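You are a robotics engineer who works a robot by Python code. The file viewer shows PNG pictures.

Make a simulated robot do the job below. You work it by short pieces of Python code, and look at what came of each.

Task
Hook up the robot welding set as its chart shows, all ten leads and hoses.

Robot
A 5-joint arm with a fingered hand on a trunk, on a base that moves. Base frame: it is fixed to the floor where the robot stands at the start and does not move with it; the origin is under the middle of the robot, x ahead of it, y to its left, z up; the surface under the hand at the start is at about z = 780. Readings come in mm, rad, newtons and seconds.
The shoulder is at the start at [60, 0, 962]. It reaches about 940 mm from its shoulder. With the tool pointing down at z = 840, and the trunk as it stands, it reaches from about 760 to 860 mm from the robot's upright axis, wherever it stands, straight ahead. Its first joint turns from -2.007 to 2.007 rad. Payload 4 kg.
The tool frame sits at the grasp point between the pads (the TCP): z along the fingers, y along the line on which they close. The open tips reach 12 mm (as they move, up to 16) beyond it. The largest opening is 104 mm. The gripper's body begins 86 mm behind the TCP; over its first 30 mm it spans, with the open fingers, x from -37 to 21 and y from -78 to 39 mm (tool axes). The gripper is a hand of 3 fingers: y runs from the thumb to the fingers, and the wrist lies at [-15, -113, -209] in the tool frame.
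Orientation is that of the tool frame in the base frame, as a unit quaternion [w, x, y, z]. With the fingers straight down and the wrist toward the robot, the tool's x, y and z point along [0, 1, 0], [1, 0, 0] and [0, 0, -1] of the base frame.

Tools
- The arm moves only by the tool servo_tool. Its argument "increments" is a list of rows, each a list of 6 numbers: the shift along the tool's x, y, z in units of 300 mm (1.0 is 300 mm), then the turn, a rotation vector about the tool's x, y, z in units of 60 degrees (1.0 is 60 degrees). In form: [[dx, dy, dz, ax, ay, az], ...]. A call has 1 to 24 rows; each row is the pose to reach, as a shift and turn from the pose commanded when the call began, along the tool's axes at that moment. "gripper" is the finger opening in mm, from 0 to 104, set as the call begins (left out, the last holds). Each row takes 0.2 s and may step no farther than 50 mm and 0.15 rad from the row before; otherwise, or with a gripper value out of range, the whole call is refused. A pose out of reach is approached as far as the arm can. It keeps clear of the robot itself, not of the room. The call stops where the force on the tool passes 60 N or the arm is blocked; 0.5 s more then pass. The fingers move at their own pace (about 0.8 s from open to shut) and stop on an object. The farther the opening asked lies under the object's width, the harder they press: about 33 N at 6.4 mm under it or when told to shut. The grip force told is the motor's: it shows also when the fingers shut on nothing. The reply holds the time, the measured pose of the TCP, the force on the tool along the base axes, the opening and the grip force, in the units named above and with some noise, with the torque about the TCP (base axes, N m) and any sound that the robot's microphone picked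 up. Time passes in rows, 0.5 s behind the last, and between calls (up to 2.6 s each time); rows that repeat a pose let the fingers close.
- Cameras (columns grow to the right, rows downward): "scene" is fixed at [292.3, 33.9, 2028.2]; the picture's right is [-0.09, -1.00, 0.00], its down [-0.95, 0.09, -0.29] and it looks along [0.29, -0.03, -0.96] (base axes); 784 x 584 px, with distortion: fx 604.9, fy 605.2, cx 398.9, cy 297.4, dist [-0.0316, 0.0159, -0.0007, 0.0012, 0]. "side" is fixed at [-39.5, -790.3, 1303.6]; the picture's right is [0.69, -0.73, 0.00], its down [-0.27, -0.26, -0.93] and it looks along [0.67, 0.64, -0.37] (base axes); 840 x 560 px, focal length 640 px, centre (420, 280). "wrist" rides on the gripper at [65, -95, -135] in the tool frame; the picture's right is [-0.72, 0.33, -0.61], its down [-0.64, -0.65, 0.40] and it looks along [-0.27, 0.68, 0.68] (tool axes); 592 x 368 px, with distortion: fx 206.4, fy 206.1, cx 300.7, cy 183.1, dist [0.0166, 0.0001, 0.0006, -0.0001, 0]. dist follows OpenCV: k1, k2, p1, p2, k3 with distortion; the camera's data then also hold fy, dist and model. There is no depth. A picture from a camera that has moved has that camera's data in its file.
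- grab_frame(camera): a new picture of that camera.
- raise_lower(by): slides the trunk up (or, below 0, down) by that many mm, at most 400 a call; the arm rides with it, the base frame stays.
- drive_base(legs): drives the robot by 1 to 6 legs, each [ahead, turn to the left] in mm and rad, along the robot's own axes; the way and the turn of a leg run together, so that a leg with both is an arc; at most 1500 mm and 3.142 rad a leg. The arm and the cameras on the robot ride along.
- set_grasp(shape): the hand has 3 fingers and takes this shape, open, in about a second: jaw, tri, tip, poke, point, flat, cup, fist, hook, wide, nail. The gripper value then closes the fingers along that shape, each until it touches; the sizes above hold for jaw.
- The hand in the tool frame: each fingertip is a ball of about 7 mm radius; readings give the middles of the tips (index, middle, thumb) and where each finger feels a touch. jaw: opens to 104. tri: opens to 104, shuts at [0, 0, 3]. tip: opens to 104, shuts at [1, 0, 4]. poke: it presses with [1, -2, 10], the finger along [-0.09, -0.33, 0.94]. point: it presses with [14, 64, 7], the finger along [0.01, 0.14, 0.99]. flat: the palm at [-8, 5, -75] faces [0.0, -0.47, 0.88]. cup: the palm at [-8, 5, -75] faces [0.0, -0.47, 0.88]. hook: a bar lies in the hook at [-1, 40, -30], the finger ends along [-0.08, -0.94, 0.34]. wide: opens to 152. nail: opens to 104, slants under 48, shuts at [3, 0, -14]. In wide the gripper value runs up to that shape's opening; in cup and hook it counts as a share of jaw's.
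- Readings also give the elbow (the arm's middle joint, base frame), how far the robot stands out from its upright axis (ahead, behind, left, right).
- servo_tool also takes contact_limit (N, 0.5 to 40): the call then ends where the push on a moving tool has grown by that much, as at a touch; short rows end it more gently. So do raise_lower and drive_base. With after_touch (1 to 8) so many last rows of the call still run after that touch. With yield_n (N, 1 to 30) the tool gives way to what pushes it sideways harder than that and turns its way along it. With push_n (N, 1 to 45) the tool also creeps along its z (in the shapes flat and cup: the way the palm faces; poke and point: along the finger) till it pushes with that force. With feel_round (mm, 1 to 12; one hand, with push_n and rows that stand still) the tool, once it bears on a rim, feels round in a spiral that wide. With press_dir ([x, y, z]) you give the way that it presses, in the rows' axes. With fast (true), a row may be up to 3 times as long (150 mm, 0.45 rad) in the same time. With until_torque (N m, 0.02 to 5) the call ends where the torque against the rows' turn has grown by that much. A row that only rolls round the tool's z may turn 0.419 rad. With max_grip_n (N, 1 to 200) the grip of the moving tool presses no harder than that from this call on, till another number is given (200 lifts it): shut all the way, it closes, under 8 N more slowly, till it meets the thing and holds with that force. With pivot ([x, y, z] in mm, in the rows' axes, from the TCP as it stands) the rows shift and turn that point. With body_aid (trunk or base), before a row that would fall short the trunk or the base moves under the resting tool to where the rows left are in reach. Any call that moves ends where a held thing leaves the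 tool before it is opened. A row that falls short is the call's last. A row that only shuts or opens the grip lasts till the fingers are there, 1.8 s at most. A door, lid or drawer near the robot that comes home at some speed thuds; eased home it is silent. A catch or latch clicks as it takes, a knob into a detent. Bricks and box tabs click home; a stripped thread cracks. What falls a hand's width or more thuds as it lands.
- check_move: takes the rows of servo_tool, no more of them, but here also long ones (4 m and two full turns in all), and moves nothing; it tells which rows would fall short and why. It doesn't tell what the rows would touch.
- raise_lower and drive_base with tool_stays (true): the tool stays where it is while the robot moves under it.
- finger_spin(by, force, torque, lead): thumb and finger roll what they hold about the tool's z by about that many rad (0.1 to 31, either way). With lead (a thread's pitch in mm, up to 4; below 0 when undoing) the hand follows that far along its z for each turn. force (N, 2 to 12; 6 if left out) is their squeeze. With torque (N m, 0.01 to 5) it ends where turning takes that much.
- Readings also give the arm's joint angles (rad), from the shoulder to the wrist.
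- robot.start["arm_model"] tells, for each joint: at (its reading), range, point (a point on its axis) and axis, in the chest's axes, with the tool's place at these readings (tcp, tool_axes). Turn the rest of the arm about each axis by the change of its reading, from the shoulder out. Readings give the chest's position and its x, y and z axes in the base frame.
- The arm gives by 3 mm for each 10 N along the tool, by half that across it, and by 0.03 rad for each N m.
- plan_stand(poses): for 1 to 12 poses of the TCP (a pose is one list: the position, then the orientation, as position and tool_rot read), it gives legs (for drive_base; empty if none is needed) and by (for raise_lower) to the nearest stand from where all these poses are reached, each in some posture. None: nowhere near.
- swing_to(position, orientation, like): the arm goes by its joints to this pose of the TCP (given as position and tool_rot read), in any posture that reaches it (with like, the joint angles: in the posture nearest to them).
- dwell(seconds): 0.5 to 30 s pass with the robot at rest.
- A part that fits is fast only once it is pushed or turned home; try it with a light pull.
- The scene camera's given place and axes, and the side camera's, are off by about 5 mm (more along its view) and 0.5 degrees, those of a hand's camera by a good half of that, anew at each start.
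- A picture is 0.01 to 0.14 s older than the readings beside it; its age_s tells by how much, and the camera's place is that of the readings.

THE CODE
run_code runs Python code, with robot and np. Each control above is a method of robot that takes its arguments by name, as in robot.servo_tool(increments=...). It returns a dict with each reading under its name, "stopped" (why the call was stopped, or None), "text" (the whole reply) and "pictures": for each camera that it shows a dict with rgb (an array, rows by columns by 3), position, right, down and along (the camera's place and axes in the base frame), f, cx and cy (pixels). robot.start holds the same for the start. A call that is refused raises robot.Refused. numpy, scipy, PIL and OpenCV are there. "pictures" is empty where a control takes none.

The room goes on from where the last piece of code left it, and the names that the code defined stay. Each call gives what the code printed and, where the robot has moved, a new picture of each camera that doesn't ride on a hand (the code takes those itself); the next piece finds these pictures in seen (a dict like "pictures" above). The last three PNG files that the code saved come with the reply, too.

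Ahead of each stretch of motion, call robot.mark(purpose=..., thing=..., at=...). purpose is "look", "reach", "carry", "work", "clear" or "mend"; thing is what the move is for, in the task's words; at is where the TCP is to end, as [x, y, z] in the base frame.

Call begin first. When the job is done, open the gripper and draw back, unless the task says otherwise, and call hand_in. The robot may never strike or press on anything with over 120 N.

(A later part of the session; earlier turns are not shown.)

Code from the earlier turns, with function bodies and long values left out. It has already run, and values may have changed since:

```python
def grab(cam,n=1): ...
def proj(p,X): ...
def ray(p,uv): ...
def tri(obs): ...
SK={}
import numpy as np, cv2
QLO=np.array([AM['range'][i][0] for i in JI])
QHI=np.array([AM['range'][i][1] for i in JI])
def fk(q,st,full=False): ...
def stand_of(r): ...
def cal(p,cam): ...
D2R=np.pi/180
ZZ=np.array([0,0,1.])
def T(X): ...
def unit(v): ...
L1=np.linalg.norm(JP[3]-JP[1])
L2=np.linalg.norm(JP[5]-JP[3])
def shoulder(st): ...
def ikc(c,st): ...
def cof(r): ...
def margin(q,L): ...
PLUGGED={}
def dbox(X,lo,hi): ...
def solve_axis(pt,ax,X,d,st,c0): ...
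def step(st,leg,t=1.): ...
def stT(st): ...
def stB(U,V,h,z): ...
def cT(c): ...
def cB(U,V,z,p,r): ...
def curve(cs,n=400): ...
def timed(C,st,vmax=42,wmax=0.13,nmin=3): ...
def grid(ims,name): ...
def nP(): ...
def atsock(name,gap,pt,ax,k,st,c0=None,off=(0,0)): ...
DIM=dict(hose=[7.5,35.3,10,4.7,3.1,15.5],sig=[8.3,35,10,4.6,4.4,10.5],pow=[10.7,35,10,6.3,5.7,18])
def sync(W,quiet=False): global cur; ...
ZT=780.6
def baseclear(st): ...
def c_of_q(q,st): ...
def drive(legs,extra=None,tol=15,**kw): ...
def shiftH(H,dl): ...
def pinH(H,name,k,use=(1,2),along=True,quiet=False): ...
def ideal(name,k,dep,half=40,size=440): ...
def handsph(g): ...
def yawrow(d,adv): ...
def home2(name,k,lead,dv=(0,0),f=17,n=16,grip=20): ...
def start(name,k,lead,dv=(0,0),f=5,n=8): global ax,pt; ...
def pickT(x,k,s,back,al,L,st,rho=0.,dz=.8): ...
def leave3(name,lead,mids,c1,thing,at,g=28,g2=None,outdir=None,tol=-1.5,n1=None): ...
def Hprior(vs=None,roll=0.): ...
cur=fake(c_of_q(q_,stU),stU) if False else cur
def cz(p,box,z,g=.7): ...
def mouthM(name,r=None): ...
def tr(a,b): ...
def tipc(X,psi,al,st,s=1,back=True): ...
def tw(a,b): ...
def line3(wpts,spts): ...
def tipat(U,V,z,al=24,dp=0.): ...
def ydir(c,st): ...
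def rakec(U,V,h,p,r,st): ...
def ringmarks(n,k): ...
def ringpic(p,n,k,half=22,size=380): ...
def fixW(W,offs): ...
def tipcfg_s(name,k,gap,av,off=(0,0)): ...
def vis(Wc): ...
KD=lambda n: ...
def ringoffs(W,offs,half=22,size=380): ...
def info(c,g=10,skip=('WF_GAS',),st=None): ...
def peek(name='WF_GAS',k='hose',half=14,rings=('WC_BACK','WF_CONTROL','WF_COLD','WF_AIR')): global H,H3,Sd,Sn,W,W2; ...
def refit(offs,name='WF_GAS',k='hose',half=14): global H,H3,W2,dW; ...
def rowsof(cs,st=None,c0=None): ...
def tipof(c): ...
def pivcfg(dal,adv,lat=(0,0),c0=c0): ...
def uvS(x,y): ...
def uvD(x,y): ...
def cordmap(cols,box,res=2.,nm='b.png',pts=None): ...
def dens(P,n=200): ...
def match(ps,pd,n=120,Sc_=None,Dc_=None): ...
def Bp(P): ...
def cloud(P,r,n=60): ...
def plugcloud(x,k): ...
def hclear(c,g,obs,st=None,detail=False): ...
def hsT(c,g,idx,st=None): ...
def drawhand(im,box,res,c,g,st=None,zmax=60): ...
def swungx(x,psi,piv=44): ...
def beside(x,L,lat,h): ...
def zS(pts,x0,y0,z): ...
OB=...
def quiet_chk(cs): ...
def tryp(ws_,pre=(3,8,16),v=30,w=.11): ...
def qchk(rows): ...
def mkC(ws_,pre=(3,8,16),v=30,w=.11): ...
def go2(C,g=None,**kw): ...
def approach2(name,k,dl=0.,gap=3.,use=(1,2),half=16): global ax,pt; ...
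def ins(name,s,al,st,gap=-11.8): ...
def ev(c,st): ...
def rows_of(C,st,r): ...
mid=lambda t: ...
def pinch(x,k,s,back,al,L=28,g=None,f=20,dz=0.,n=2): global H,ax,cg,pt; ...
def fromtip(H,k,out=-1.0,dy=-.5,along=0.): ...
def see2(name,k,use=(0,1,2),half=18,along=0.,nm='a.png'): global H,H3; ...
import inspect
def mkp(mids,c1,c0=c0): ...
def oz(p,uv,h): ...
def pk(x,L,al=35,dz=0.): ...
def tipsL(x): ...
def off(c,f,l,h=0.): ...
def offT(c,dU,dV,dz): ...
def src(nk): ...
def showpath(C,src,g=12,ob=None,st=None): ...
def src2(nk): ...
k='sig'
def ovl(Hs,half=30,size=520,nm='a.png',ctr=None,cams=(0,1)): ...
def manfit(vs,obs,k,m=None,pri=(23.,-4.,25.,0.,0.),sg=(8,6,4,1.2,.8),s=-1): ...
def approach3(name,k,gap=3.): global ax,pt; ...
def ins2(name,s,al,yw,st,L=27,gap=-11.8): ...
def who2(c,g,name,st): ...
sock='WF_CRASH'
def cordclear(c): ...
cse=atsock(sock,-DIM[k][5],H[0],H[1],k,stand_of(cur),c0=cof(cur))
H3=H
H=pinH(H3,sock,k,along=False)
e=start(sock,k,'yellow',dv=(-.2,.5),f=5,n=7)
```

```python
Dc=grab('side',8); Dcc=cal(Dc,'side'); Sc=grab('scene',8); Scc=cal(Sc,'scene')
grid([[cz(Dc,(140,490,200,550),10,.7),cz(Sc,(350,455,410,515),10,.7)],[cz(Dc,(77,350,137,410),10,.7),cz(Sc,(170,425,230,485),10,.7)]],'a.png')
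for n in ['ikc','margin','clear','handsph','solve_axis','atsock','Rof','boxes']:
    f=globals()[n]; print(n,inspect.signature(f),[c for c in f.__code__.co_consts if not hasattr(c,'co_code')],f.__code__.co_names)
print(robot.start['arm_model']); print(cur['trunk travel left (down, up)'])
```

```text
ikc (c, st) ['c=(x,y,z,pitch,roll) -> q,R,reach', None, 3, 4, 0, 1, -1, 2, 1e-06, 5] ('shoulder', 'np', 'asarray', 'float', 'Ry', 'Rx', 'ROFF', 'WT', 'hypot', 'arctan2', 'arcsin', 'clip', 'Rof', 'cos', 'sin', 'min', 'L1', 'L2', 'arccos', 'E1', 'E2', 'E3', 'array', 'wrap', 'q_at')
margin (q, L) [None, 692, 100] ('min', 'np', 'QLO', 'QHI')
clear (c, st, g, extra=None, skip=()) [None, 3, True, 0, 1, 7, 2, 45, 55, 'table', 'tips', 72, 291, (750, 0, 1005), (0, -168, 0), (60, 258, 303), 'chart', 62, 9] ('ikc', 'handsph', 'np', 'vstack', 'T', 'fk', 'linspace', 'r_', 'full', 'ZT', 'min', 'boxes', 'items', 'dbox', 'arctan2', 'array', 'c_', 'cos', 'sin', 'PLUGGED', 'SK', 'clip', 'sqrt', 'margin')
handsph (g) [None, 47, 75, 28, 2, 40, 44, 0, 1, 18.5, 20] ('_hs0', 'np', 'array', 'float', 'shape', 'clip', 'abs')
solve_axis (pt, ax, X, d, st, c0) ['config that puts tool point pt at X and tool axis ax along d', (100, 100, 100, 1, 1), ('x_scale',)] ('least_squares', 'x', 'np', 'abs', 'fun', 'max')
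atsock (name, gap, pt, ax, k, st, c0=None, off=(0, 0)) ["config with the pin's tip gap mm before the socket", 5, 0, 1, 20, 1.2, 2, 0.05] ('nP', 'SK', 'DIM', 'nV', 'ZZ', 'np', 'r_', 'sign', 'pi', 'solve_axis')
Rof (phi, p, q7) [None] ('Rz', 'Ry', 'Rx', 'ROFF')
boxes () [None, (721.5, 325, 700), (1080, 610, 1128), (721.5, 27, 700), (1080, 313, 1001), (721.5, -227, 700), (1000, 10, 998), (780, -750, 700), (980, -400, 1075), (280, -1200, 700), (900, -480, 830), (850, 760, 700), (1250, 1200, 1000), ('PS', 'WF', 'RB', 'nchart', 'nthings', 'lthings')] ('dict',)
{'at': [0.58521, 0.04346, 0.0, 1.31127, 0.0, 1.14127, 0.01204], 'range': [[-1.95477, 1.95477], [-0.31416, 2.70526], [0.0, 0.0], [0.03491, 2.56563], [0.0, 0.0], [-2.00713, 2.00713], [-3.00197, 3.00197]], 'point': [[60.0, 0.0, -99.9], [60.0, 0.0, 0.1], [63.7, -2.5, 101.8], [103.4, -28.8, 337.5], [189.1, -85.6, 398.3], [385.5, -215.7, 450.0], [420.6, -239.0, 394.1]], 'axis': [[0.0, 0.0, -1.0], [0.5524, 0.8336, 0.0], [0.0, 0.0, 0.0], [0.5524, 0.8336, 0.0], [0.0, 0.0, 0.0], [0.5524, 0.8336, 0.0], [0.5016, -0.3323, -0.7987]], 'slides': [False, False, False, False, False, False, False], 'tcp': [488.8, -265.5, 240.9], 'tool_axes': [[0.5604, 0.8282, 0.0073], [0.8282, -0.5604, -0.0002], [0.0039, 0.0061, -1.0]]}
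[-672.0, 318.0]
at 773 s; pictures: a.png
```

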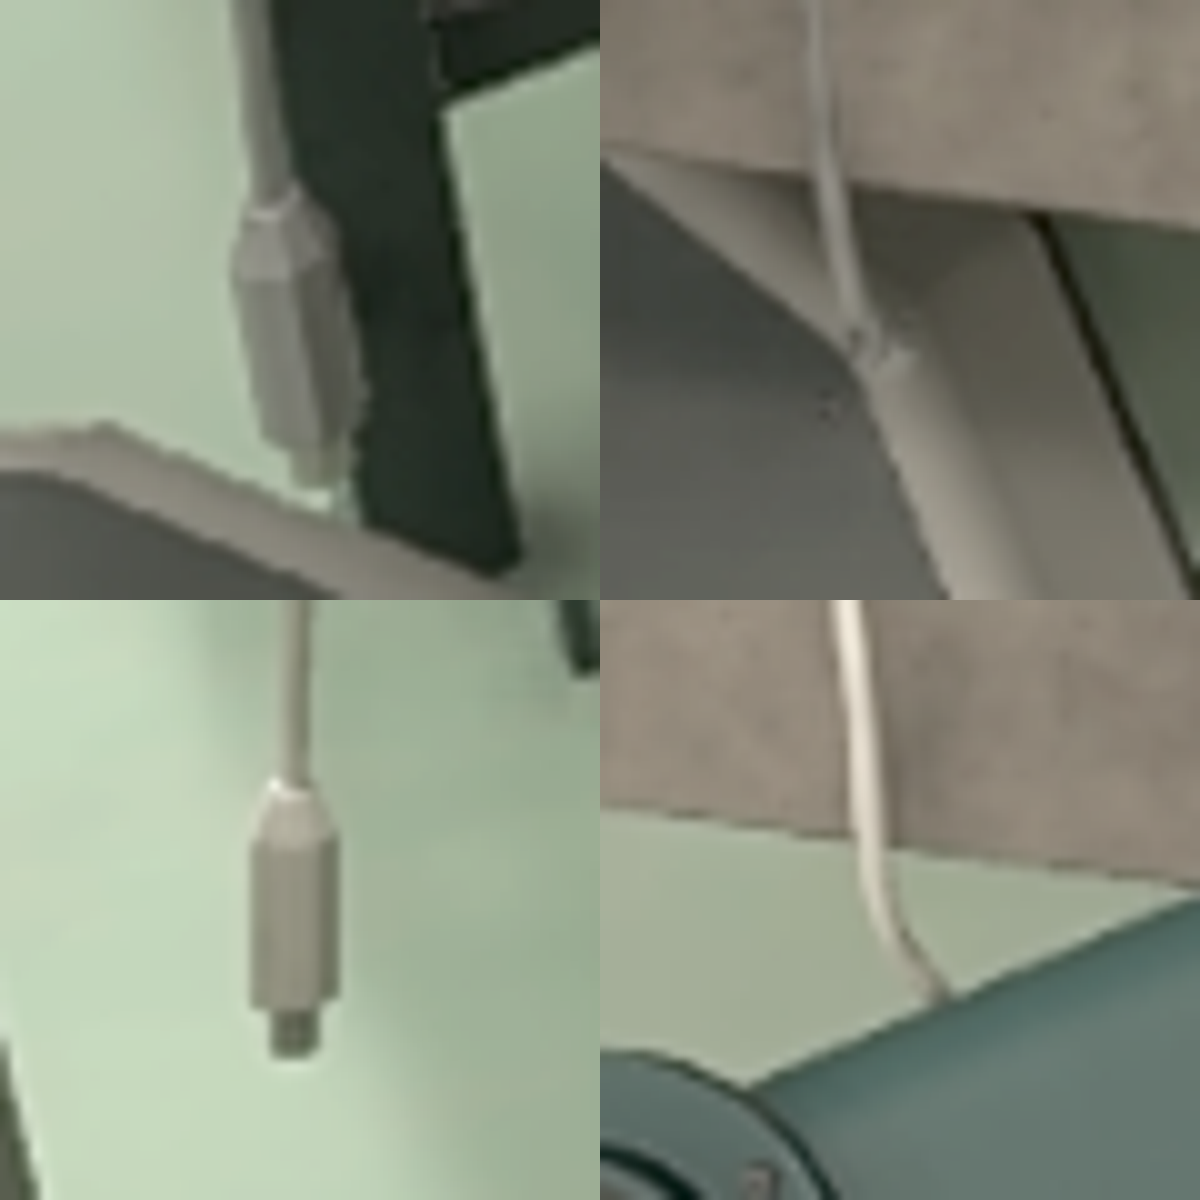

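```python
Xg=tri([(Dcc,(167,510.5)),(Scc,(378,490.5))]); Xw=tri([(Dcc,(106.3,368.8)),(Scc,(206.5,466.5))])
Xg=Xg[0] if isinstance(Xg,tuple) else Xg; Xw=Xw[0] if isinstance(Xw,tuple) else Xw
print(T(Xg).round(1),T(Xw).round(1),np.round(proj(Dcc,Xg-ZZ*46),1),np.round(proj(Dcc,Xw-ZZ*46),1),L1,L2,QLO,QHI)
PM=np.array([3,-1.5,-14.])
def hangcfg(neck,al,st,L=27,s=-1,d=None):
    a=np.array([s*np.cos(al*D2R),0,np.sin(al*D2R)]); d=-ZZ if d is None else d; X=neck+d*(46-L)
    r=solve_axis(PM,a,X,d,st,np.r_[X,.5,-s*-1*np.pi/2*(-1)]); return r[0] if isinstance(r,tuple) else r
for al in (30,40,50,60):
    for stn in (stB(-260,340,0,1160),):
        c_=hangcfg(Xg,al,stn); print(al,cT(c_).round(0),ikc(c_,stn)[0].round(2),round(ikc(c_,stn)[2]),(ikc(c_,stn)[1]@np.array([-np.cos(al*D2R),0,np.sin(al*D2R)])).round(2))
PL0=dict(PLUGGED)
for al in (25,35,45,55):
    for stn in (stB(-10,340,0,1160),stB(-100,340,0,1160),stB(0,560,-78,1160),stB(-10,150,0,1160)):
        PLUGGED.pop('PS_FEEDER',None); a_=info(ins2('PS_FEEDER',-1,al,0,stn),10,('PS_FEEDER',),st=stn); PLUGGED['PS_FEEDER']='grey'
        b_=info(ins2('PS_COOLER',-1,al,0,stn),10,('PS_COOLER',),st=stn); PLUGGED.pop('PS_FEEDER')
        print(al,np.round(stT(stn)[:3]),'F',a_[0][3:],a_[1],a_[2][:2],'C',b_[0][3:],b_[1],b_[2][:2])
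```

```text
[246.2 134.3 563.8] [244.3 519.3 649.7] [[170.1 532.7]] [[113.1 387.7]] 341.39677795784775 356.6066039769875 [-1.95 -0.31  0.03 -2.01 -3.  ] [1.95 2.71 2.57 2.01 3.  ]
30 [257. 135. 535.  24.  71.] [ 0.5   2.01  1.27 -1.29  1.24] 604 [ 0.  0. -1.]
40 [255. 135. 533.  31.  63.] [ 0.5   1.91  1.37 -1.17  1.1 ] 585 [ 0. -0. -1.]
50 [253. 135. 532.  38.  54.] [ 0.5   1.82  1.44 -1.03  0.95] 572 [ 0.  0. -1.]
60 [251. 135. 531.  44.  44.] [ 0.5   1.75  1.47 -0.89  0.76] 565 [ 0. -0. -1.]
25 [-10. 340.   0.] F [ 69.2 -86.4] re 611 m 0.81 [('PS', 6.2), ('PS_ROBOT', 18.9)] C [ 68.6 -81.9] re 628 m 0.64 [('PS', 6.5), ('PS_FEEDER', 18.2)]
25 [-100.  340.    0.] F [ 69.4 -88.6] re 698 m -0.06 [('PS', 6.2), ('PS_ROBOT', 19.4)] C [ 69.  -84.5] re 714 m -0.22 [('PS', 6.5), ('PS_FEEDER', 18.8)]
25 [  0. 560. -78.] F [  70.2 -101. ] re 621 m 0.52 [('PS', 6.2), ('PS_ROBOT', 21.8)] C [ 70.  -96.2] re 627 m 0.44 [('PS', 6.5), ('PS_FEEDER', 21.2)]
25 [-10. 150.   0.] F [ 66.7 -71.8] re 681 m 0.11 [('PS', 6.2), ('PS_ROBOT', 15.6)] C [ 65.7 -68.2] re 708 m -0.16 [('PS', 6.5), ('PS_FEEDER', 14.9)]
35 [-10. 340.   0.] F [ 61.2 -92.2] re 579 m 1.12 [('PS', 9.8), ('PS_ROBOT', 18.7)] C [ 60.3 -87.4] re 595 m 0.97 [('PS', 10.2), ('PS_FEEDER', 17.5)]
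35 [-100.  340.    0.] F [ 61.5 -94.6] re 666 m 0.26 [('PS', 9.8), ('PS_ROBOT', 19.4)] C [ 60.8 -90.2] re 681 m 0.11 [('PS', 10.2), ('PS_FEEDER', 18.4)]
35 [  0. 560. -78.] F [  62.6 -107.8] re 590 m 0.52 [('PS', 9.8), ('PS_ROBOT', 22.9)] C [  62.4 -102.7] re 595 m 0.44 [('PS', 10.2), ('PS_FEEDER', 21.8)]
35 [-10. 150.   0.] F [ 57.4 -76.5] re 645 m 0.47 [('PS', 9.8), ('PS_ROBOT', 13.9)] C [ 55.9 -72.5] re 671 m 0.21 [('PS', 10.0), ('PS_FEEDER', 12.8)]
45 [-10. 340.   0.] F [ 53.5 -98.6] re 549 m 1.02 [('PS', 13.5), ('PS_ROBOT', 18.9)] C [ 52.3 -93.3] re 564 m 1.09 [('PS', 13.9), ('PS_FEEDER', 17.2)]
45 [-100.  340.    0.] F [  54.  -101.2] re 637 m 0.55 [('PS', 13.5), ('PS_ROBOT', 19.8)] C [ 53.  -96.4] re 651 m 0.41 [('PS', 14.0), ('PS_FEEDER', 18.4)]
45 [  0. 560. -78.] F [  55.5 -115.5] re 561 m 0.52 [('PS', 13.5), ('PS_ROBOT', 24.6)] C [  55.1 -110. ] re 566 m 0.44 [('PS', 13.9), ('PS_FEEDER', 23.0)]
45 [-10. 150.   0.] F [ 48.3 -81.2] re 613 m 0.79 [('PS_ROBOT', 12.4), ('PS', 13.5)] C [ 46.2 -76.7] re 637 m 0.55 [('PS_FEEDER', 10.8), ('PS', 13.7)]
55 [-10. 340.   0.] F [  46.4 -105.9] re 524 m 0.91 [('PS', 17.4), ('PS_ROBOT', 19.7)] C [ 44.8 -99.9] re 539 m 0.97 [('PS', 17.4), ('PS_FEEDER', 17.5)]
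55 [-100.  340.    0.] F [  47.  -108.8] re 611 m 0.81 [('PS', 17.4), ('PS_ROBOT', 20.9)] C [  45.8 -103.4] re 625 m 0.67 [('PS', 17.4), ('PS_FEEDER', 19.0)]
55 [  0. 560. -78.] F [  49.  -124.6] re 536 m 0.52 [('PS', 17.4), ('PS_ROBOT', 27.0)] C [  48.5 -118.5] re 542 m 0.44 [('PS', 17.4), ('PS_FEEDER', 25.0)]
55 [-10. 150.   0.] F [ 39.5 -86.1] re 585 m 1.07 [('PS_ROBOT', 11.2), ('PS', 17.4)] C [ 36.6 -80.7] re 608 m 0.84 [('PS_FEEDER', 9.1), ('PS', 17.3)]
at 773 s; pictures: none, as the robot has not moved
```

```python
def qtest(q,n=20,via=()):
    st=stand_of(cur); qs=[ikc(cof(cur),st)[0]]+list(via)+[np.array(q)]; C=[]
    m=n//(len(qs)-1)
    for a,b in zip(qs[:-1],qs[1:]): C+=[c_of_q(a+(b-a)*(i+1)/m,st) for i in range(m)]
    R0=ikc(cof(cur),st)[1]; c0=cof(cur)
    return robot.check_move(increments=rowsof(C))['text'].split('\n')[0][:230]
for J1 in (0,.6):
    for J2,J4 in ((1.5,1.9),(1.7,1.7),(1.85,1.6),(2.0,1.4),(1.85,1.9)):
        q=np.array([J1,J2,J4,35*D2R+np.pi/2-J2-J4,1.0]); st=stand_of(cur); c_=c_of_q(q,st); sh=shoulder(st)
        print(q.round(2),'r %.0f dz %.0f pitch %.0f'%(np.hypot(*(c_[:2]-sh[:2])),c_[2]-sh[2],np.degrees(c_[3])),qtest(q))
```

```text
[ 0.    1.5   1.9  -1.22  1.  ] r 477 dz -506 pitch 35 would fall short: row 17, 18, 19, 20 (row 17: the arm can't take that pose from this posture; short by 21.0 mm and 6.004 rad; another posture of the arm reaches the last pose; with body_aid the robot looks for a place from which t
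[ 0.    1.7   1.7  -1.22  1.  ] r 468 dz -573 pitch 35 would fall short: row 17, 18, 19, 20 (row 17: the arm can't take that pose from this posture; short by 22.0 mm and 6.004 rad; another posture of the arm reaches the last pose; with body_aid the robot looks for a place from which t
[ 0.    1.85  1.6  -1.27  1.  ] r 435 dz -619 pitch 35 would fall short: row 17, 18, 19, 20 (row 17: the arm can't take that pose from this posture; short by 23.0 mm and 6.004 rad; another posture of the arm reaches the last pose; with body_aid the robot looks for a place from which t
[ 0.    2.    1.4  -1.22  1.  ] r 429 dz -668 pitch 35 would fall short: row 17, 18, 19, 20 (row 17: the arm can't take that pose from this posture; short by 25.0 mm and 6.004 rad; another posture of the arm reaches the last pose; with body_aid the robot looks for a place from which t
[ 0.    1.85  1.9  -1.57  1.  ] r 335 dz -582 pitch 35 would fall short: row 17, 18, 19, 20 (row 17: the arm can't take that pose from this posture; short by 23.0 mm and 6.004 rad; no clear posture reaches the last pose from here; it does with the base -100.0 mm ahead and 0.0 to the l
[ 0.6   1.5   1.9  -1.22  1.  ] r 477 dz -506 pitch 35 would fall short: row 15, 16, 17, 18, 19, 20 (row 15: the arm can't take that pose from this posture; short by 35.0 mm and 5.986 rad; another posture of the arm reaches the last pose; with body_aid the robot looks for a place from
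[ 0.6   1.7   1.7  -1.22  1.  ] r 468 dz -573 pitch 35 would fall short: row 15, 16, 17, 18, 19, 20 (row 15: the arm can't take that pose from this posture; short by 37.0 mm and 5.986 rad; another posture of the arm reaches the last pose; with body_aid the robot looks for a place from
[ 0.6   1.85  1.6  -1.27  1.  ] r 435 dz -619 pitch 35 would fall short: row 15, 16, 17, 18, 19, 20 (row 15: the arm can't take that pose from this posture; short by 37.0 mm and 5.986 rad; no clear posture reaches the last pose from here; with body_aid the robot looks for a place from
[ 0.6   2.    1.4  -1.22  1.  ] r 429 dz -668 pitch 35 would fall short: row 15, 16, 17, 18, 19, 20 (row 15: the arm can't take that pose from this posture; short by 39.0 mm and 5.986 rad; no clear posture reaches the last pose from here; with body_aid the robot looks for a place from
[ 0.6   1.85  1.9  -1.57  1.  ] r 335 dz -582 pitch 35 would fall short: row 15, 16, 17, 18, 19, 20 (row 15: the arm can't take that pose from this posture; short by 33.0 mm and 5.986 rad; no clear posture reaches the last pose from here; with body_aid the robot looks for a place from
at 773 s; pictures: scene, side
```

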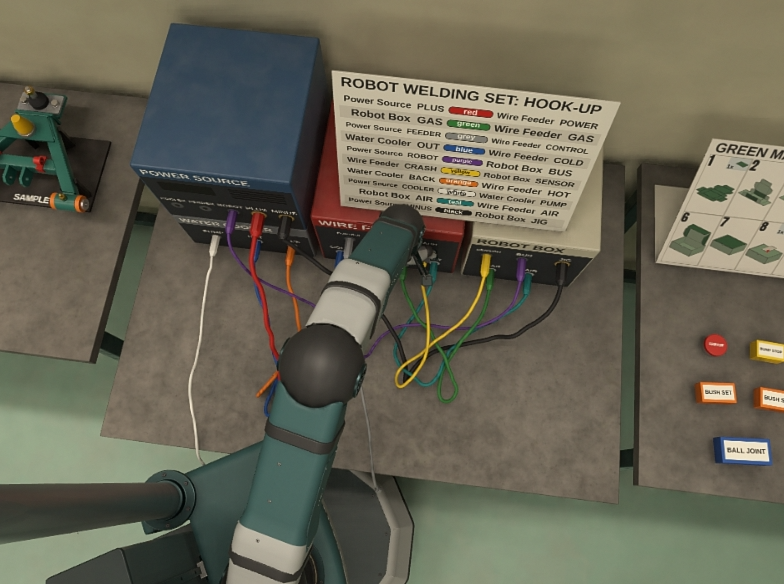

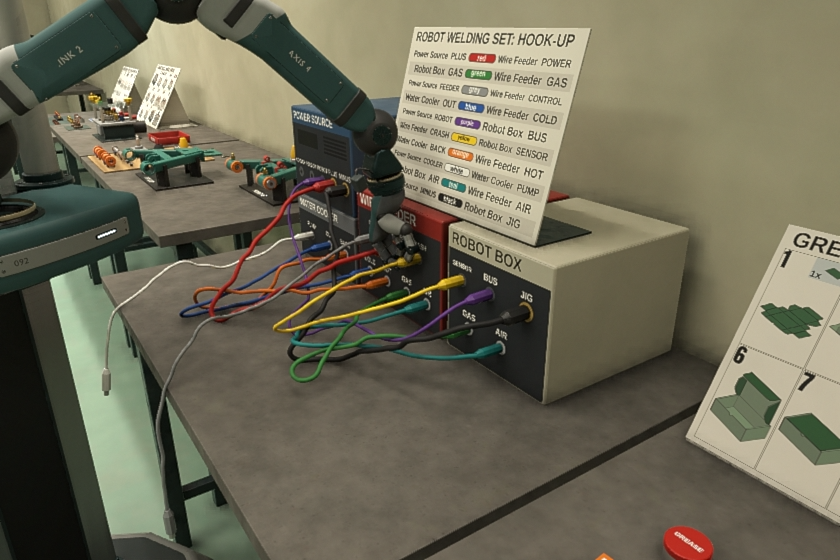

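```python
def qok(q):
    t=qtest(q,n=12); return '.' if t.startswith('every') else ('a' if 'another posture of the arm reaches' in t else 'X')
st=stand_of(cur); sh=shoulder(st)
for J1 in (0,-.4,.7,-1.2):
    print('J1',J1)
    for dzw in (-150,-250,-350,-450,-520):
        row=''
        for rw in (120,160,200,240,280,320,360):
            re=np.hypot(rw,dzw)
            if re<215: row+=' -'; continue
            p=35*D2R; az=st[2]-J1
            c_=np.r_[sh[:2]+(rw+238*np.cos(p))*np.array([np.cos(az),np.sin(az)]),sh[2]+dzw-238*np.sin(p),p,-1.2]
            q=ikc(c_,st)[0]; row+=' '+(qok(q) if margin(q,re)>0.02 else 'm')
        print('  dz',dzw,row)
```

```text
J1 0
  dz -150  - m m . . . .
  dz -250  m . . . . . .
  dz -350  . . . . . . .
  dz -450  . . . . . . .
  dz -520  . . . . . . .
J1 -0.4
  dz -150  - m m . . . .
  dz -250  m . . . . . .
  dz -350  . . . . . . .
  dz -450  . . . . . . .
  dz -520  . . . . . . .
J1 0.7
  dz -150  - m m . . . .
  dz -250  m . . . . . .
  dz -350  . . . . . . .
  dz -450  . . . . . . .
  dz -520  . . . . . . .
J1 -1.2
  dz -150  - m m . . . .
  dz -250  m a a . . . .
  dz -350  a . . . . . .
  dz -450  . . . . . . .
  dz -520  . . . . . . .
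at 773 s; pictures: scene, side
```

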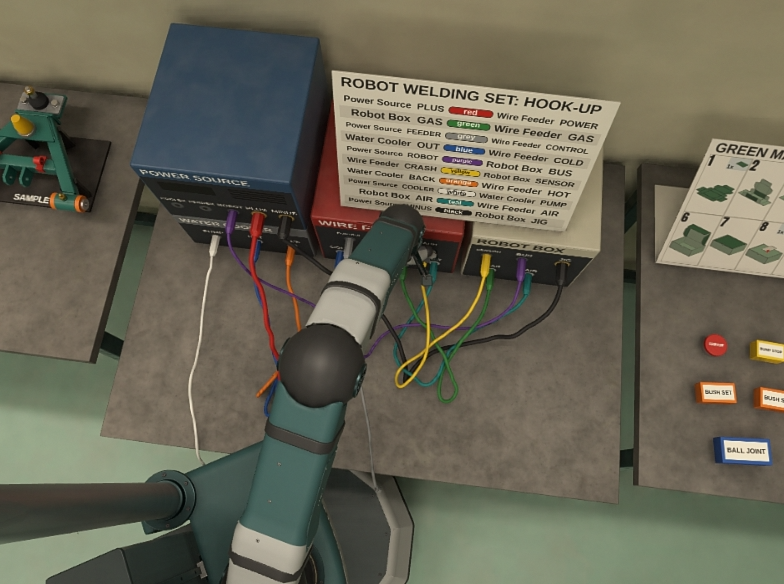

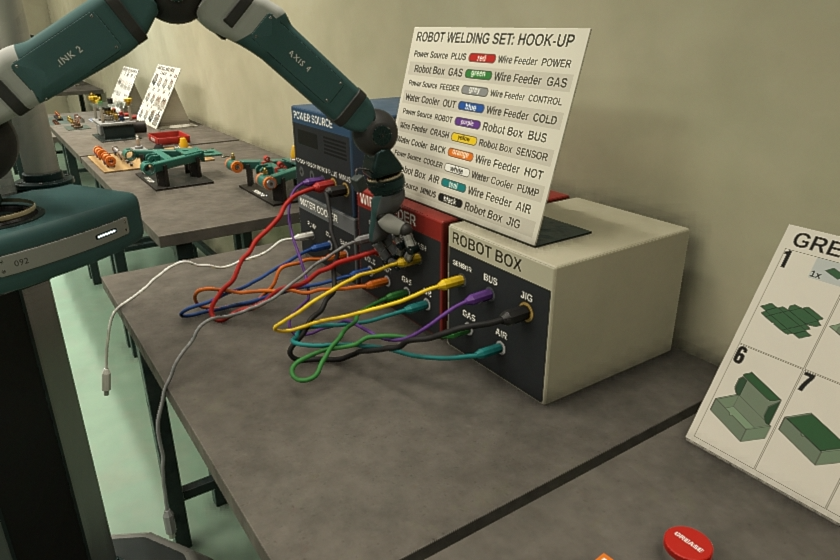

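```python
st=stand_of(cur)
# white: side view gives neck and face rays; take V from the cord's run
def onV(p,uv,V):
    o,d=ray(p,uv); oT=T(o); dT=T(o+d)-oT; t=(V-oT[1])/dT[1]; return o+d*t
for V in (480,495,510):
    n_=onV(Dcc,(106.3,368.8),V); f_=onV(Dcc,(106.4,390.3),V-3); print(V,T(n_).round(0),T(f_).round(0),np.linalg.norm(n_-f_).round(1),np.round(proj(Scc,n_),1))
Xw=onV(Dcc,(106.3,368.8),497); dw=unit(onV(Dcc,(106.4,390.3),494)-Xw); print(T(dw))
for back in (300,340,380,420):
    s2=step(st,[-back,0]); print(back,np.round(stT(s2)),'legs %.0f'%baseclear(s2))
    for al in (42,50):
        o=[]
        for nk,d in ((Xg,None),(Xw,dw)):
            c_=hangcfg(nk,al,s2,d=d); q,R,re=ikc(c_,s2)[:3]; w_=c_[:3]+R@np.array([-15,-113,-209.])-shoulder(s2)
            o.append('p %.0f r %.0f rw %.0f dz %.0f J1 %.2f m %.2f'%(*np.degrees(c_[3:]),np.hypot(*w_[:2]),w_[2],q[0],margin(q,re)))
        print('   ',al,o,[info(ins2(n,-1,al-7,0,s2),10,(n,),st=s2)[1] for n in ('PS_FEEDER','PS_COOLER')])
```

```text
480 [236. 480. 670.] [228. 477. 625.] 45.8 [[219.7 474.9]]
495 [237. 495. 662.] [229. 492. 617.] 46.3 [[214.1 473.4]]
510 [239. 510. 655.] [230. 507. 609.] 46.9 [[208.6 471.9]]
[-0.18 -0.06 -0.98]
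300 [ -68.  566.  -60. 1158.] legs 407
    42 ['p 32 r 62 rw 284 dz -496 J1 -0.05 m 0.82', 'p 42 r 55 rw 105 dz -365 J1 -0.86 m 0.36'] ['re 639 m 0.53', 're 643 m 0.49']
    50 ['p 38 r 54 rw 298 dz -476 J1 -0.05 m 0.89', 'p 47 r 47 rw 124 dz -347 J1 -0.86 m 0.32'] ['re 616 m 0.76', 're 620 m 0.72']
340 [ -88.  601.  -60. 1158.] legs 421
    42 ['p 32 r 62 rw 323 dz -496 J1 -0.04 m 0.82', 'p 41 r 54 rw 129 dz -366 J1 -0.75 m 0.39'] ['re 658 m 0.34', 're 660 m 0.32']
    50 ['p 38 r 54 rw 338 dz -476 J1 -0.04 m 0.89', 'p 47 r 46 rw 147 dz -348 J1 -0.75 m 0.35'] ['re 635 m 0.57', 're 637 m 0.55']
380 [-108.  636.  -60. 1158.] legs 438
    42 ['p 32 r 62 rw 363 dz -496 J1 -0.04 m 0.77', 'p 41 r 53 rw 155 dz -368 J1 -0.67 m 0.43'] ['re 678 m 0.14', 're 678 m 0.14']
    50 ['p 38 r 54 rw 378 dz -476 J1 -0.04 m 0.85', 'p 46 r 45 rw 174 dz -349 J1 -0.67 m 0.39'] ['re 655 m 0.37', 're 655 m 0.37']
420 [-128.  670.  -60. 1158.] legs 458
    42 ['p 32 r 62 rw 403 dz -496 J1 -0.04 m 0.53', 'p 40 r 52 rw 184 dz -369 J1 -0.60 m 0.47'] ['re 700 m -0.08', 're 698 m -0.06']
    50 ['p 38 r 54 rw 418 dz -476 J1 -0.04 m 0.59', 'p 46 r 44 rw 202 dz -350 J1 -0.60 m 0.44'] ['re 677 m 0.15', 're 675 m 0.17']
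at 773 s; pictures: none, as the robot has not moved
```

```python
st=stand_of(cur); s2=step(st,[-340,0]); Xw=onV(Dcc,(106.3,368.8),503); dw=unit(onV(Dcc,(106.4,390.3),500)-Xw); print(T(Xw),T(dw))
cw=hangcfg(Xw,48,s2,d=dw); print(cT(cw).round(0))
def emu(Cs,s2,roll=None):
    st=stand_of(cur); q0=ikc(cof(cur),st)[0]; qs=[ikc(c,s2)[0].copy() for c in Cs]
    if roll is not None:
        for q in qs: q[4]=roll
    n=24-len(qs); pre=[q0+(qs[0]-q0)*(i+1)/n for i in range(n-1)]
    t=robot.check_move(increments=rowsof([c_of_q(q,st) for q in pre+qs]))['text'].split('\n')[0][:200]; return 'first own row %d: '%n+t
Cs=[cB(240,505,900,80,30),cB(215,510,820,70,40),cB(205,512,740,56,46),offT(cw,-42,10,30),offT(cw,-30,8,5),cw]
for c in Cs:
    q,R,re=ikc(c,s2)[:3]; w_=c[:3]+R@np.array([-15,-113,-209.])-shoulder(s2); print(cT(c).round(0),'rw %.0f dz %.0f m %.2f'%(np.hypot(*w_[:2]),w_[2],margin(q,re)),q.round(2))
print(emu(Cs,s2,roll=-.3))
cgr=hangcfg(Xg,48,s2); print(cT(cgr).round(0))
Cs=[cB(230,190,880,60,30),cB(200,185,760,50,45),offT(cgr,-42,35,80),offT(cgr,-25,30,15),cgr]
print(emu(Cs,s2,roll=-.3))
```

```text
[237.92 503.   658.36] [-0.18 -0.06 -0.98]
[239. 504. 626.  46.  48.]
[240. 505. 900.  80.  30.] rw 281 dz -23 m 0.04 [-0.8   0.34  2.53  0.11  0.52]
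[215. 510. 820.  70.  40.] rw 209 dz -111 m -0.10 [-0.78  0.66  2.67 -0.54  0.7 ]
[205. 512. 740.  56.  46.] rw 143 dz -216 m -0.03 [-0.77  1.2   2.6  -1.25  0.8 ]
[197. 514. 656.  46.  48.] rw 99 dz -325 m 0.23 [-0.77  1.64  2.34 -1.61  0.84]
[209. 512. 631.  46.  48.] rw 111 dz -350 m 0.32 [-0.77  1.67  2.25 -1.56  0.84]
[239. 504. 626.  46.  48.] rw 142 dz -355 m 0.37 [-0.77  1.63  2.2  -1.46  0.84]
first own row 18: would fall short: row 19, 20, 21, 22, 23 (row 19: the arm would meet the robot's body; short by 75.0 mm and 0.157 rad; another posture of the arm reaches the last pose; with body_aid the robot looks f
[253. 132. 532.  36.  56.]
first own row 19: every row is in reach
at 773 s; pictures: scene, side
```

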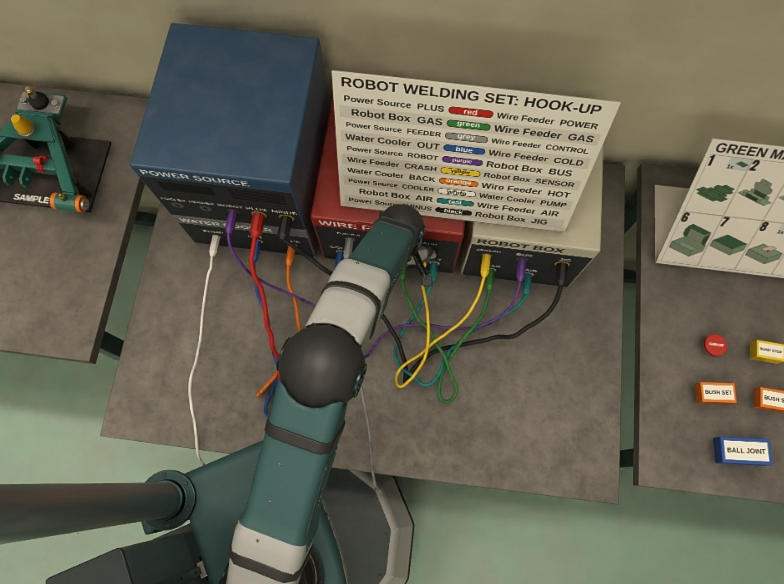

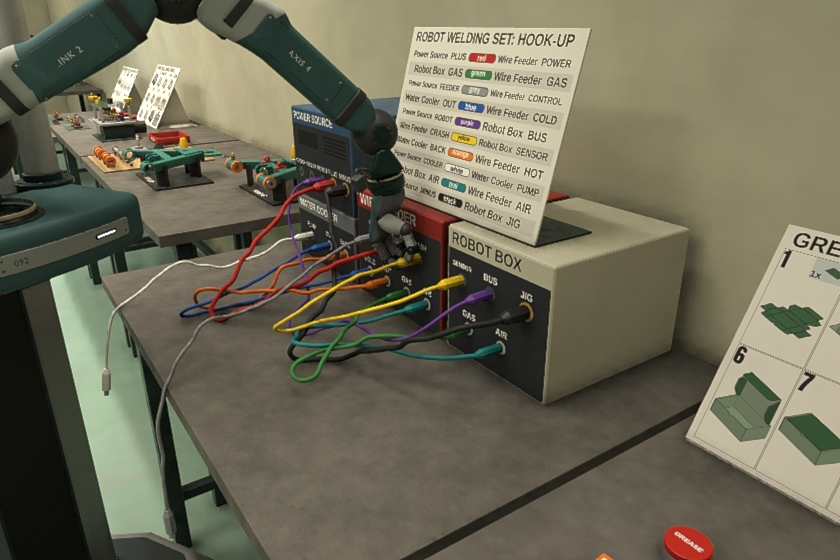

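```python
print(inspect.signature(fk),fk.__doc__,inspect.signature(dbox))
def armsph(c,st):
    q,R,re=ikc(c,st)[:3]; sh=shoulder(st); w=c[:3]+R@np.array([-15,-113,-209.]); d=w-sh; r=np.hypot(*d[:2]); u=np.r_[d[:2]/r,0]
    a=np.arctan2(d[2],r)+np.arccos(np.clip((L1**2+re**2-L2**2)/(2*L1*re),-1,1)); el=sh+L1*(np.cos(a)*u+np.sin(a)*ZZ)
    X=[np.r_[el+(w-el)*t,66] for t in np.linspace(0,.85,8)]+[np.r_[sh+(el-sh)*t,75] for t in (.5,.75,1)]
    return np.array(X)
LOW={'top':((281,-349,738),(1100,708,ZT)),'apron':((322,-325,660),(1100,705,740)),'legL':((325,650,0),(380,705,740)),'ltab':((440,740,730),(1300,2000,790))}
def lowclear(c,g,st,extra=None):
    R=ikc(c,st)[1]; hs=handsph(g)
    if extra is not None: hs=np.vstack([hs,extra])
    S=np.vstack([np.c_[c[:3]+hs[:,:3]@R.T,hs[:,3]],armsph(c,st)]); X=np.array([T(p) for p in S[:,:3]]); o={}
    for n,(lo,hi) in LOW.items():
        d=np.linalg.norm(np.maximum(np.maximum(np.array(lo)-X,X-np.array(hi)),0),axis=1)-S[:,3]; o[n]=(round(float(d.min())),int(d.argmin()))
    return o
st=stand_of(cur); leg=[-300,-.35]; s2=step(st,leg); print(np.round(stT(s2)),baseclear(s2),min(baseclear(step(st,leg,t)) for t in np.linspace(0,1,11)))
cgr=hangcfg(Xg,46,s2); Rg=ikc(cgr,s2)[1]; print(cT(cgr).round(0),'x,y,z',[T(Rg[:,i]).round(2) for i in range(3)],lowclear(cgr,40,s2),info(cgr,40,(),st=s2)[1])
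og=Rg@np.array([np.sin(46*D2R),0,np.cos(46*D2R)]); print('out',T(og))
ctrav=cB(290,255,985,66,-5); q=ikc(ctrav,s2)[0]; cpd=c_of_q(q,st); print(q.round(2),cT(cpd).round(0),ikc(ctrav,s2)[2])
for al in (35,45): print(info(ins2('PS_FEEDER',-1,al,0,s2),10,('PS_FEEDER',),st=s2))
```

```text
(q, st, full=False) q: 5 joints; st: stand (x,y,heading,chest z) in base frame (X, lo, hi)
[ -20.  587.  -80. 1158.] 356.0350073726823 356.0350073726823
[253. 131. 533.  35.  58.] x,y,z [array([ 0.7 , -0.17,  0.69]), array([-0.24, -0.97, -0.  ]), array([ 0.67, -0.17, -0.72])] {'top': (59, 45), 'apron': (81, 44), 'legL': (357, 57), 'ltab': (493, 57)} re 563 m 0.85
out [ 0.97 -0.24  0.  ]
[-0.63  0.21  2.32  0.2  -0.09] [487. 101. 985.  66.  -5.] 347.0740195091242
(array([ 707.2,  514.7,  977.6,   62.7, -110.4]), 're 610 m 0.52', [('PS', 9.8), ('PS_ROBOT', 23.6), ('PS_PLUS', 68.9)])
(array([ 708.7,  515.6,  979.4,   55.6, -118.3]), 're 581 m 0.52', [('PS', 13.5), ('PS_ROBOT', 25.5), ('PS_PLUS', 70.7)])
at 773 s; pictures: none, as the robot has not moved
```

```python
OB['greyH']=cloud(np.array([(676,245,916),(626,237,906),(579,226,887),(535,215,862),(492,200,835),(450,188,808),(403,172,792),(354,156,786),(304,140,786),(283,135,784),(266,135,752),(250,136,700),(245,135,640),(246,134,564)],float),3.3,140)
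xgh=np.r_[Xg-ZZ*46,0,-np.pi/2+1e-3,0]; OB['greyP']=plugcloud(xgh,'sig')
ps=[(423,268),(426,300),(429,335),(422,368),(408,385),(398,386),(397,372),(420,352),(455,325),(478,300),(485,277)]
pd=[(396,262),(360,270),(330,284),(300,305),(282,322),(275,328),(282,330),(320,313),(370,301),(410,292),(438,286)]
Gy=np.array(match(ps,pd,Sc_=Scc,Dc_=Dcc)); print(Gy[::14].round(0)); OB['yel']=cloud(Gy[:,:3],3.3,120)
c0=cof(cur)-np.r_[nP()*4,0,0]; od=ZZ*.85-nP()*.5
mids=[cB(610,90,1000,74,-85)]
C=list(timed(curve([c0,c0+np.r_[od*25,0,0],c0+np.r_[od*58,0,0]]+mids+[cpd]),st,42,.148)); print(len(C))
for c in C: h=hclear(c,24,{n:OB[n] for n in ('yel','red','greyH')}); print(cT(c).round(0),h,info(c,24,(sock,))[1:])
print(qchk(rowsof(C)))
pg=cgr-np.r_[og*36,0,0]
Cd=list(timed(curve([ctrav,cB(215,195,890,54,22),cB(190,160,750,43,46),cB(200,146,600,36,56),pg]),s2,42,.14)); print(len(Cd))
for c in Cd: print(cT(c).round(0),lowclear(c,42,s2)['top'],hclear(c,42,{n:OB[n] for n in ('greyH','greyP')},st=s2),info(c,42,(),st=s2)[1])
print(emu(Cd,s2,roll=-.3))
```

```text
[[677.  92. 920.   3.]
 [609.  78. 926.   1.]
 [546.  66. 923.   0.]
 [492.  70. 900.   1.]
 [453.  97. 858.   2.]
 [494. 105. 849.   0.]
 [536.  60. 878.   2.]
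 [575.  18. 897.   1.]
 [620. -17. 912.   0.]]
18
[ 692.   89.  918.   79. -115.] {'yel': (11.8, 0), 'red': (10.7, 9), 'greyH': (77.8, 30)} ('re 554 m 0.99', [('WF_POWER', 6.7), ('WF', 17.1), ('chart', 49.7)])
[ 675.   89.  946.   79. -114.] {'yel': (22.2, 0), 'red': (30.3, 7), 'greyH': (90.1, 9)} ('re 538 m 0.97', [('WF_POWER', 23.6), ('WF', 33.4), ('chart', 63.2)])
[ 655.   89.  965.   77. -107.] {'yel': (39.0, 0), 'red': (46.1, 6), 'greyH': (97.0, 9)} ('re 520 m 0.89', [('WF_POWER', 39.1), ('WF', 47.3), ('chart', 76.6)])
[639.  90. 978.  76. -99.] {'yel': (51.1, 0), 'red': (58.7, 6), 'greyH': (104.3, 9)} ('re 506 m 0.83', [('WF_POWER', 51.4), ('WF', 57.6), ('chart', 87.0)])
[624.  90. 984.  75. -91.] {'yel': (57.5, 0), 'red': (67.1, 6), 'greyH': (109.5, 9)} ('re 494 m 0.78', [('WF_POWER', 60.1), ('WF', 65.9), ('chart', 94.3)])
[611.  91. 988.  74. -84.] {'yel': (61.0, 0), 'red': (73.3, 6), 'greyH': (113.7, 9)} ('re 482 m 0.73', [('WF_POWER', 67.0), ('WF', 73.5), ('chart', 101.6)])
[599.  92. 989.  73. -76.] {'yel': (63.6, 0), 'red': (78.8, 6), 'greyH': (118.0, 9)} ('re 471 m 0.69', [('WF_POWER', 73.3), ('WF', 81.4), ('chart', 109.1)])
[587.  93. 990.  73. -69.] {'yel': (64.9, 0), 'red': (84.1, 6), 'greyH': (122.6, 9)} ('re 460 m 0.65', [('WF_POWER', 79.8), ('WF', 89.7), ('chart', 116.6)])
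[575.  94. 991.  72. -61.] {'yel': (65.8, 0), 'red': (89.4, 6), 'greyH': (127.8, 9)} ('re 449 m 0.61', [('WF_POWER', 86.5), ('WF', 98.5), ('chart', 124.5)])
[563.  94. 991.  71. -54.] {'yel': (66.9, 3), 'red': (95.0, 6), 'greyH': (133.5, 9)} ('re 437 m 0.56', [('WF_POWER', 93.6), ('WF', 107.9), ('chart', 133.3)])
[551.  95. 990.  70. -46.] {'yel': (67.7, 3), 'red': (101.2, 6), 'greyH': (139.0, 6)} ('re 425 m 0.52', [('WF_POWER', 101.3), ('WF', 117.9), ('chart', 143.1)])
[540.  96. 990.  69. -39.] {'yel': (68.0, 6), 'red': (107.8, 6), 'greyH': (143.9, 6)} ('re 412 m 0.47', [('WF_POWER', 109.5), ('WF', 126.1), ('WF_CONTROL', 152.7)])
[528.  97. 989.  69. -32.] {'yel': (68.3, 6), 'red': (115.1, 6), 'greyH': (149.0, 6)} ('re 399 m 0.43', [('WF_POWER', 118.5), ('WF', 134.7), ('RB_SENSOR', 161.1)])
[517.  98. 988.  68. -24.] {'yel': (68.0, 6), 'red': (123.2, 6), 'greyH': (154.2, 6)} ('re 386 m 0.38', [('WF_POWER', 128.1), ('WF', 144.3), ('RB_SENSOR', 164.4)])
[506.  99. 987.  67. -17.] {'yel': (68.2, 6), 'red': (131.8, 6), 'greyH': (159.8, 6)} ('re 372 m 0.33', [('WF_POWER', 138.4), ('WF', 155.0), ('RB_SENSOR', 169.1)])
[496. 100. 986.  67. -11.] {'yel': (68.4, 6), 'red': (140.0, 6), 'greyH': (165.1, 6)} ('re 359 m 0.29', [('WF_POWER', 148.3), ('WF', 165.5), ('RB_SENSOR', 174.5)])
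[490. 101. 985.  66.  -7.] {'yel': (68.5, 6), 'red': (145.5, 6), 'greyH': (168.4, 6)} ('re 351 m 0.26', [('WF_POWER', 154.7), ('WF', 172.6), ('RB_SENSOR', 177.9)])
[487. 101. 985.  66.  -5.] {'yel': (68.6, 6), 'red': (147.8, 6), 'greyH': (169.5, 3)} ('re 347 m 0.25', [('WF_POWER', 157.4), ('WF', 175.6), ('RB_SENSOR', 179.2)])
every row is in reach
17
[285. 251. 978.  65.  -3.] (199, 0) {'greyH': (202.7, 6), 'greyP': (429.5, 3)} re 341 m 0.23
[274. 242. 964.  63.   1.] (186, 0) {'greyH': (189.1, 6), 'greyP': (413.1, 3)} re 330 m 0.19
[261. 232. 947.  61.   6.] (169, 0) {'greyH': (171.3, 6), 'greyP': (392.7, 3)} re 317 m 0.15
[249. 221. 928.  59.  11.] (152, 0) {'greyH': (153.6, 6), 'greyP': (372.1, 0)} re 307 m 0.12
[237. 211. 908.  57.  16.] (136, 0) {'greyH': (135.8, 6), 'greyP': (351.0, 0)} re 299 m 0.09
[225. 201. 886.  55.  21.] (121, 0) {'greyH': (119.7, 6), 'greyP': (329.1, 0)} re 295 m 0.08
[215. 191. 862.  52.  26.] (107, 0) {'greyH': (105.8, 3), 'greyP': (305.6, 0)} re 295 m 0.08
[206. 181. 834.  50.  32.] (95, 0) {'greyH': (93.5, 0), 'greyP': (279.1, 0)} re 301 m 0.10
[199. 173. 799.  47.  37.] (83, 16) {'greyH': (83.1, 0), 'greyP': (246.2, 0)} re 316 m 0.15
[195. 165. 760.  44.  43.] (77, 16) {'greyH': (73.0, 0), 'greyP': (209.4, 0)} re 341 m 0.23
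[194. 158. 720.  42.  47.] (76, 16) {'greyH': (65.1, 0), 'greyP': (172.3, 0)} re 372 m 0.33
[195. 153. 680.  40.  51.] (84, 16) {'greyH': (58.6, 0), 'greyP': (135.5, 0)} re 407 m 0.45
[198. 150. 639.  38.  53.] (79, 44) {'greyH': (53.4, 0), 'greyP': (99.6, 0)} re 444 m 0.59
[204. 146. 600.  37.  55.] (76, 45) {'greyH': (48.1, 2), 'greyP': (66.0, 2)} re 483 m 0.73
[211. 143. 564.  36.  57.] (75, 45) {'greyH': (41.8, 2), 'greyP': (41.9, 2)} re 519 m 0.75
[216. 141. 542.  35.  58.] (79, 45) {'greyH': (38.3, 2), 'greyP': (32.3, 2)} re 541 m 0.78
[218. 140. 533.  35.  58.] (82, 45) {'greyH': (39.1, 2), 'greyP': (30.1, 2)} re 550 m 0.79
first own row 7: every row is in reach
at 773 s; pictures: scene, side
```

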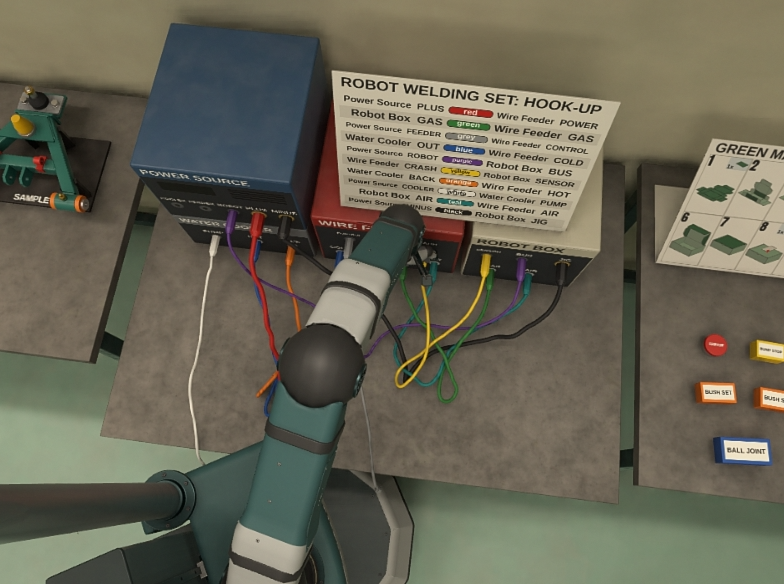

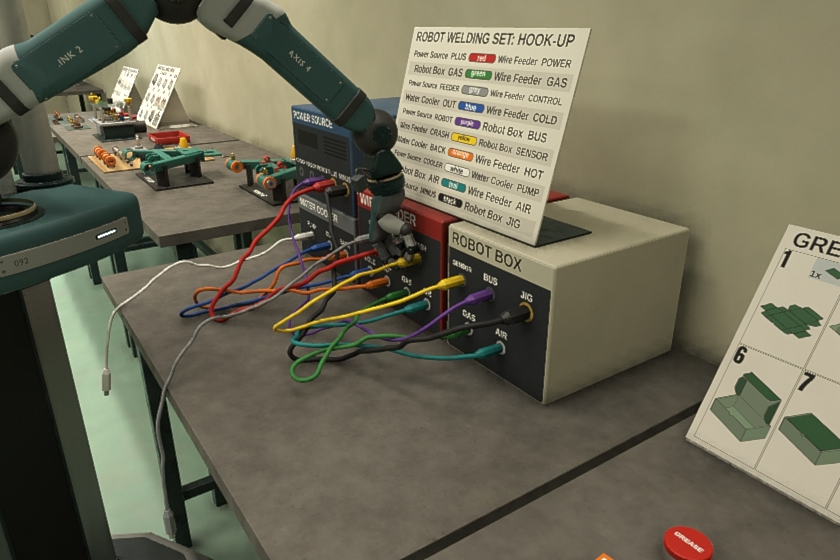

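```python
st=stand_of(cur); s2=step(st,leg); ctrav=cB(300,215,975,72,-5); cpd=c_of_q(ikc(ctrav,s2)[0],st); print(cT(cpd).round(0))
r=leave3(sock,'yellow',[cB(612,85,1000,76,-85)],cpd,'grey plug hanging over the table edge',cgr,g=22,g2=42,outdir=od,n1=6)
q=ikc(cof(cur),stand_of(cur))[0]
for t in np.linspace(0,1,6):
    s_=step(stand_of(cur),leg,t); c_=c_of_q(q,s_); h=hclear(c_,42,{n:OB[n] for n in ('yel','red','redP','greyH','blk')},st=s_); print(cT(c_).round(0),min(v[0] for v in h.values()))
    assert min(v[0] for v in h.values())>25
drive([leg])
W=grab('wrist',2); cz(W,(0,0,592,368),2,.7).save('a.png')
```

```text
[510.  67. 975.  72.  -5.]
t 773.7 stop None c [ 705.39   87.2   905.2    78.54 -115.41] st [  83.5   306.51  -59.92 1157.8 ] F [ 0.61 -0.48 -0.2 ] g 24.9 0.1 
    joints allow a turn about the tool's z of : [0.0, 0.0]
rows 6 clear [('WF_POWER', 8.5), ('WF', 11.9), ('chart', 44.8), ('RB', 54.3)] margin 0.79
t 775.5 stop None c [616.29  83.95 986.    76.04 -83.16] st [  83.46  306.71  -59.98 1157.8 ] F [-1.56 -0.34  0.3 ] g 22.6 0.1 
    joints allow a turn about the tool's z of : [0.0, -0.349]
   err [ 0.43  0.37 -1.   -0.12  0.28]
rows 12 clear [('WF_CRASH', 59.9), ('WF_POWER', 65.5), ('WF', 73.6), ('chart', 99.5)] margin 0.44
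t 778.4 stop None c [508.16  66.91 975.8   72.14  -5.14] st [  83.48  306.61  -59.98 1157.8 ] F [-0.32 -0.89  0.3 ] g 42.0 0.1 
    joints allow a turn about the tool's z of : [0.0, 0.0]
   err [-2.14  0.27  0.8   0.14 -0.14]
[508.  67. 976.  72.  -5.] 47.5
[462.  91. 976.  72.  -5.] 53.8
[418. 118. 976.  72.  -5.] 76.8
[376. 148. 976.  72.  -5.] 106.2
[336. 181. 976.  72.  -5.] 140.8
[298. 216. 976.  72.  -5.] 177.4
drive [[-300.0, -0.35]] -> [ -18.58  587.09  -80.03 1157.8 ] legs clear 355 maxU 83 [('WF_CRASH', 112.2), ('RB_SENSOR', 128.7), ('WF', 145.9)] tcp [[298.0, 216.0, 976.0]]
t 780.6 stop None c [298.83 214.71 975.9   72.07  -5.13] st [ -19.97  585.01  -79.69 1158.5 ] F [-0.08  0.39 -1.  ] g 42.0 0.0
at 781 s; pictures: scene, side, a.png
```

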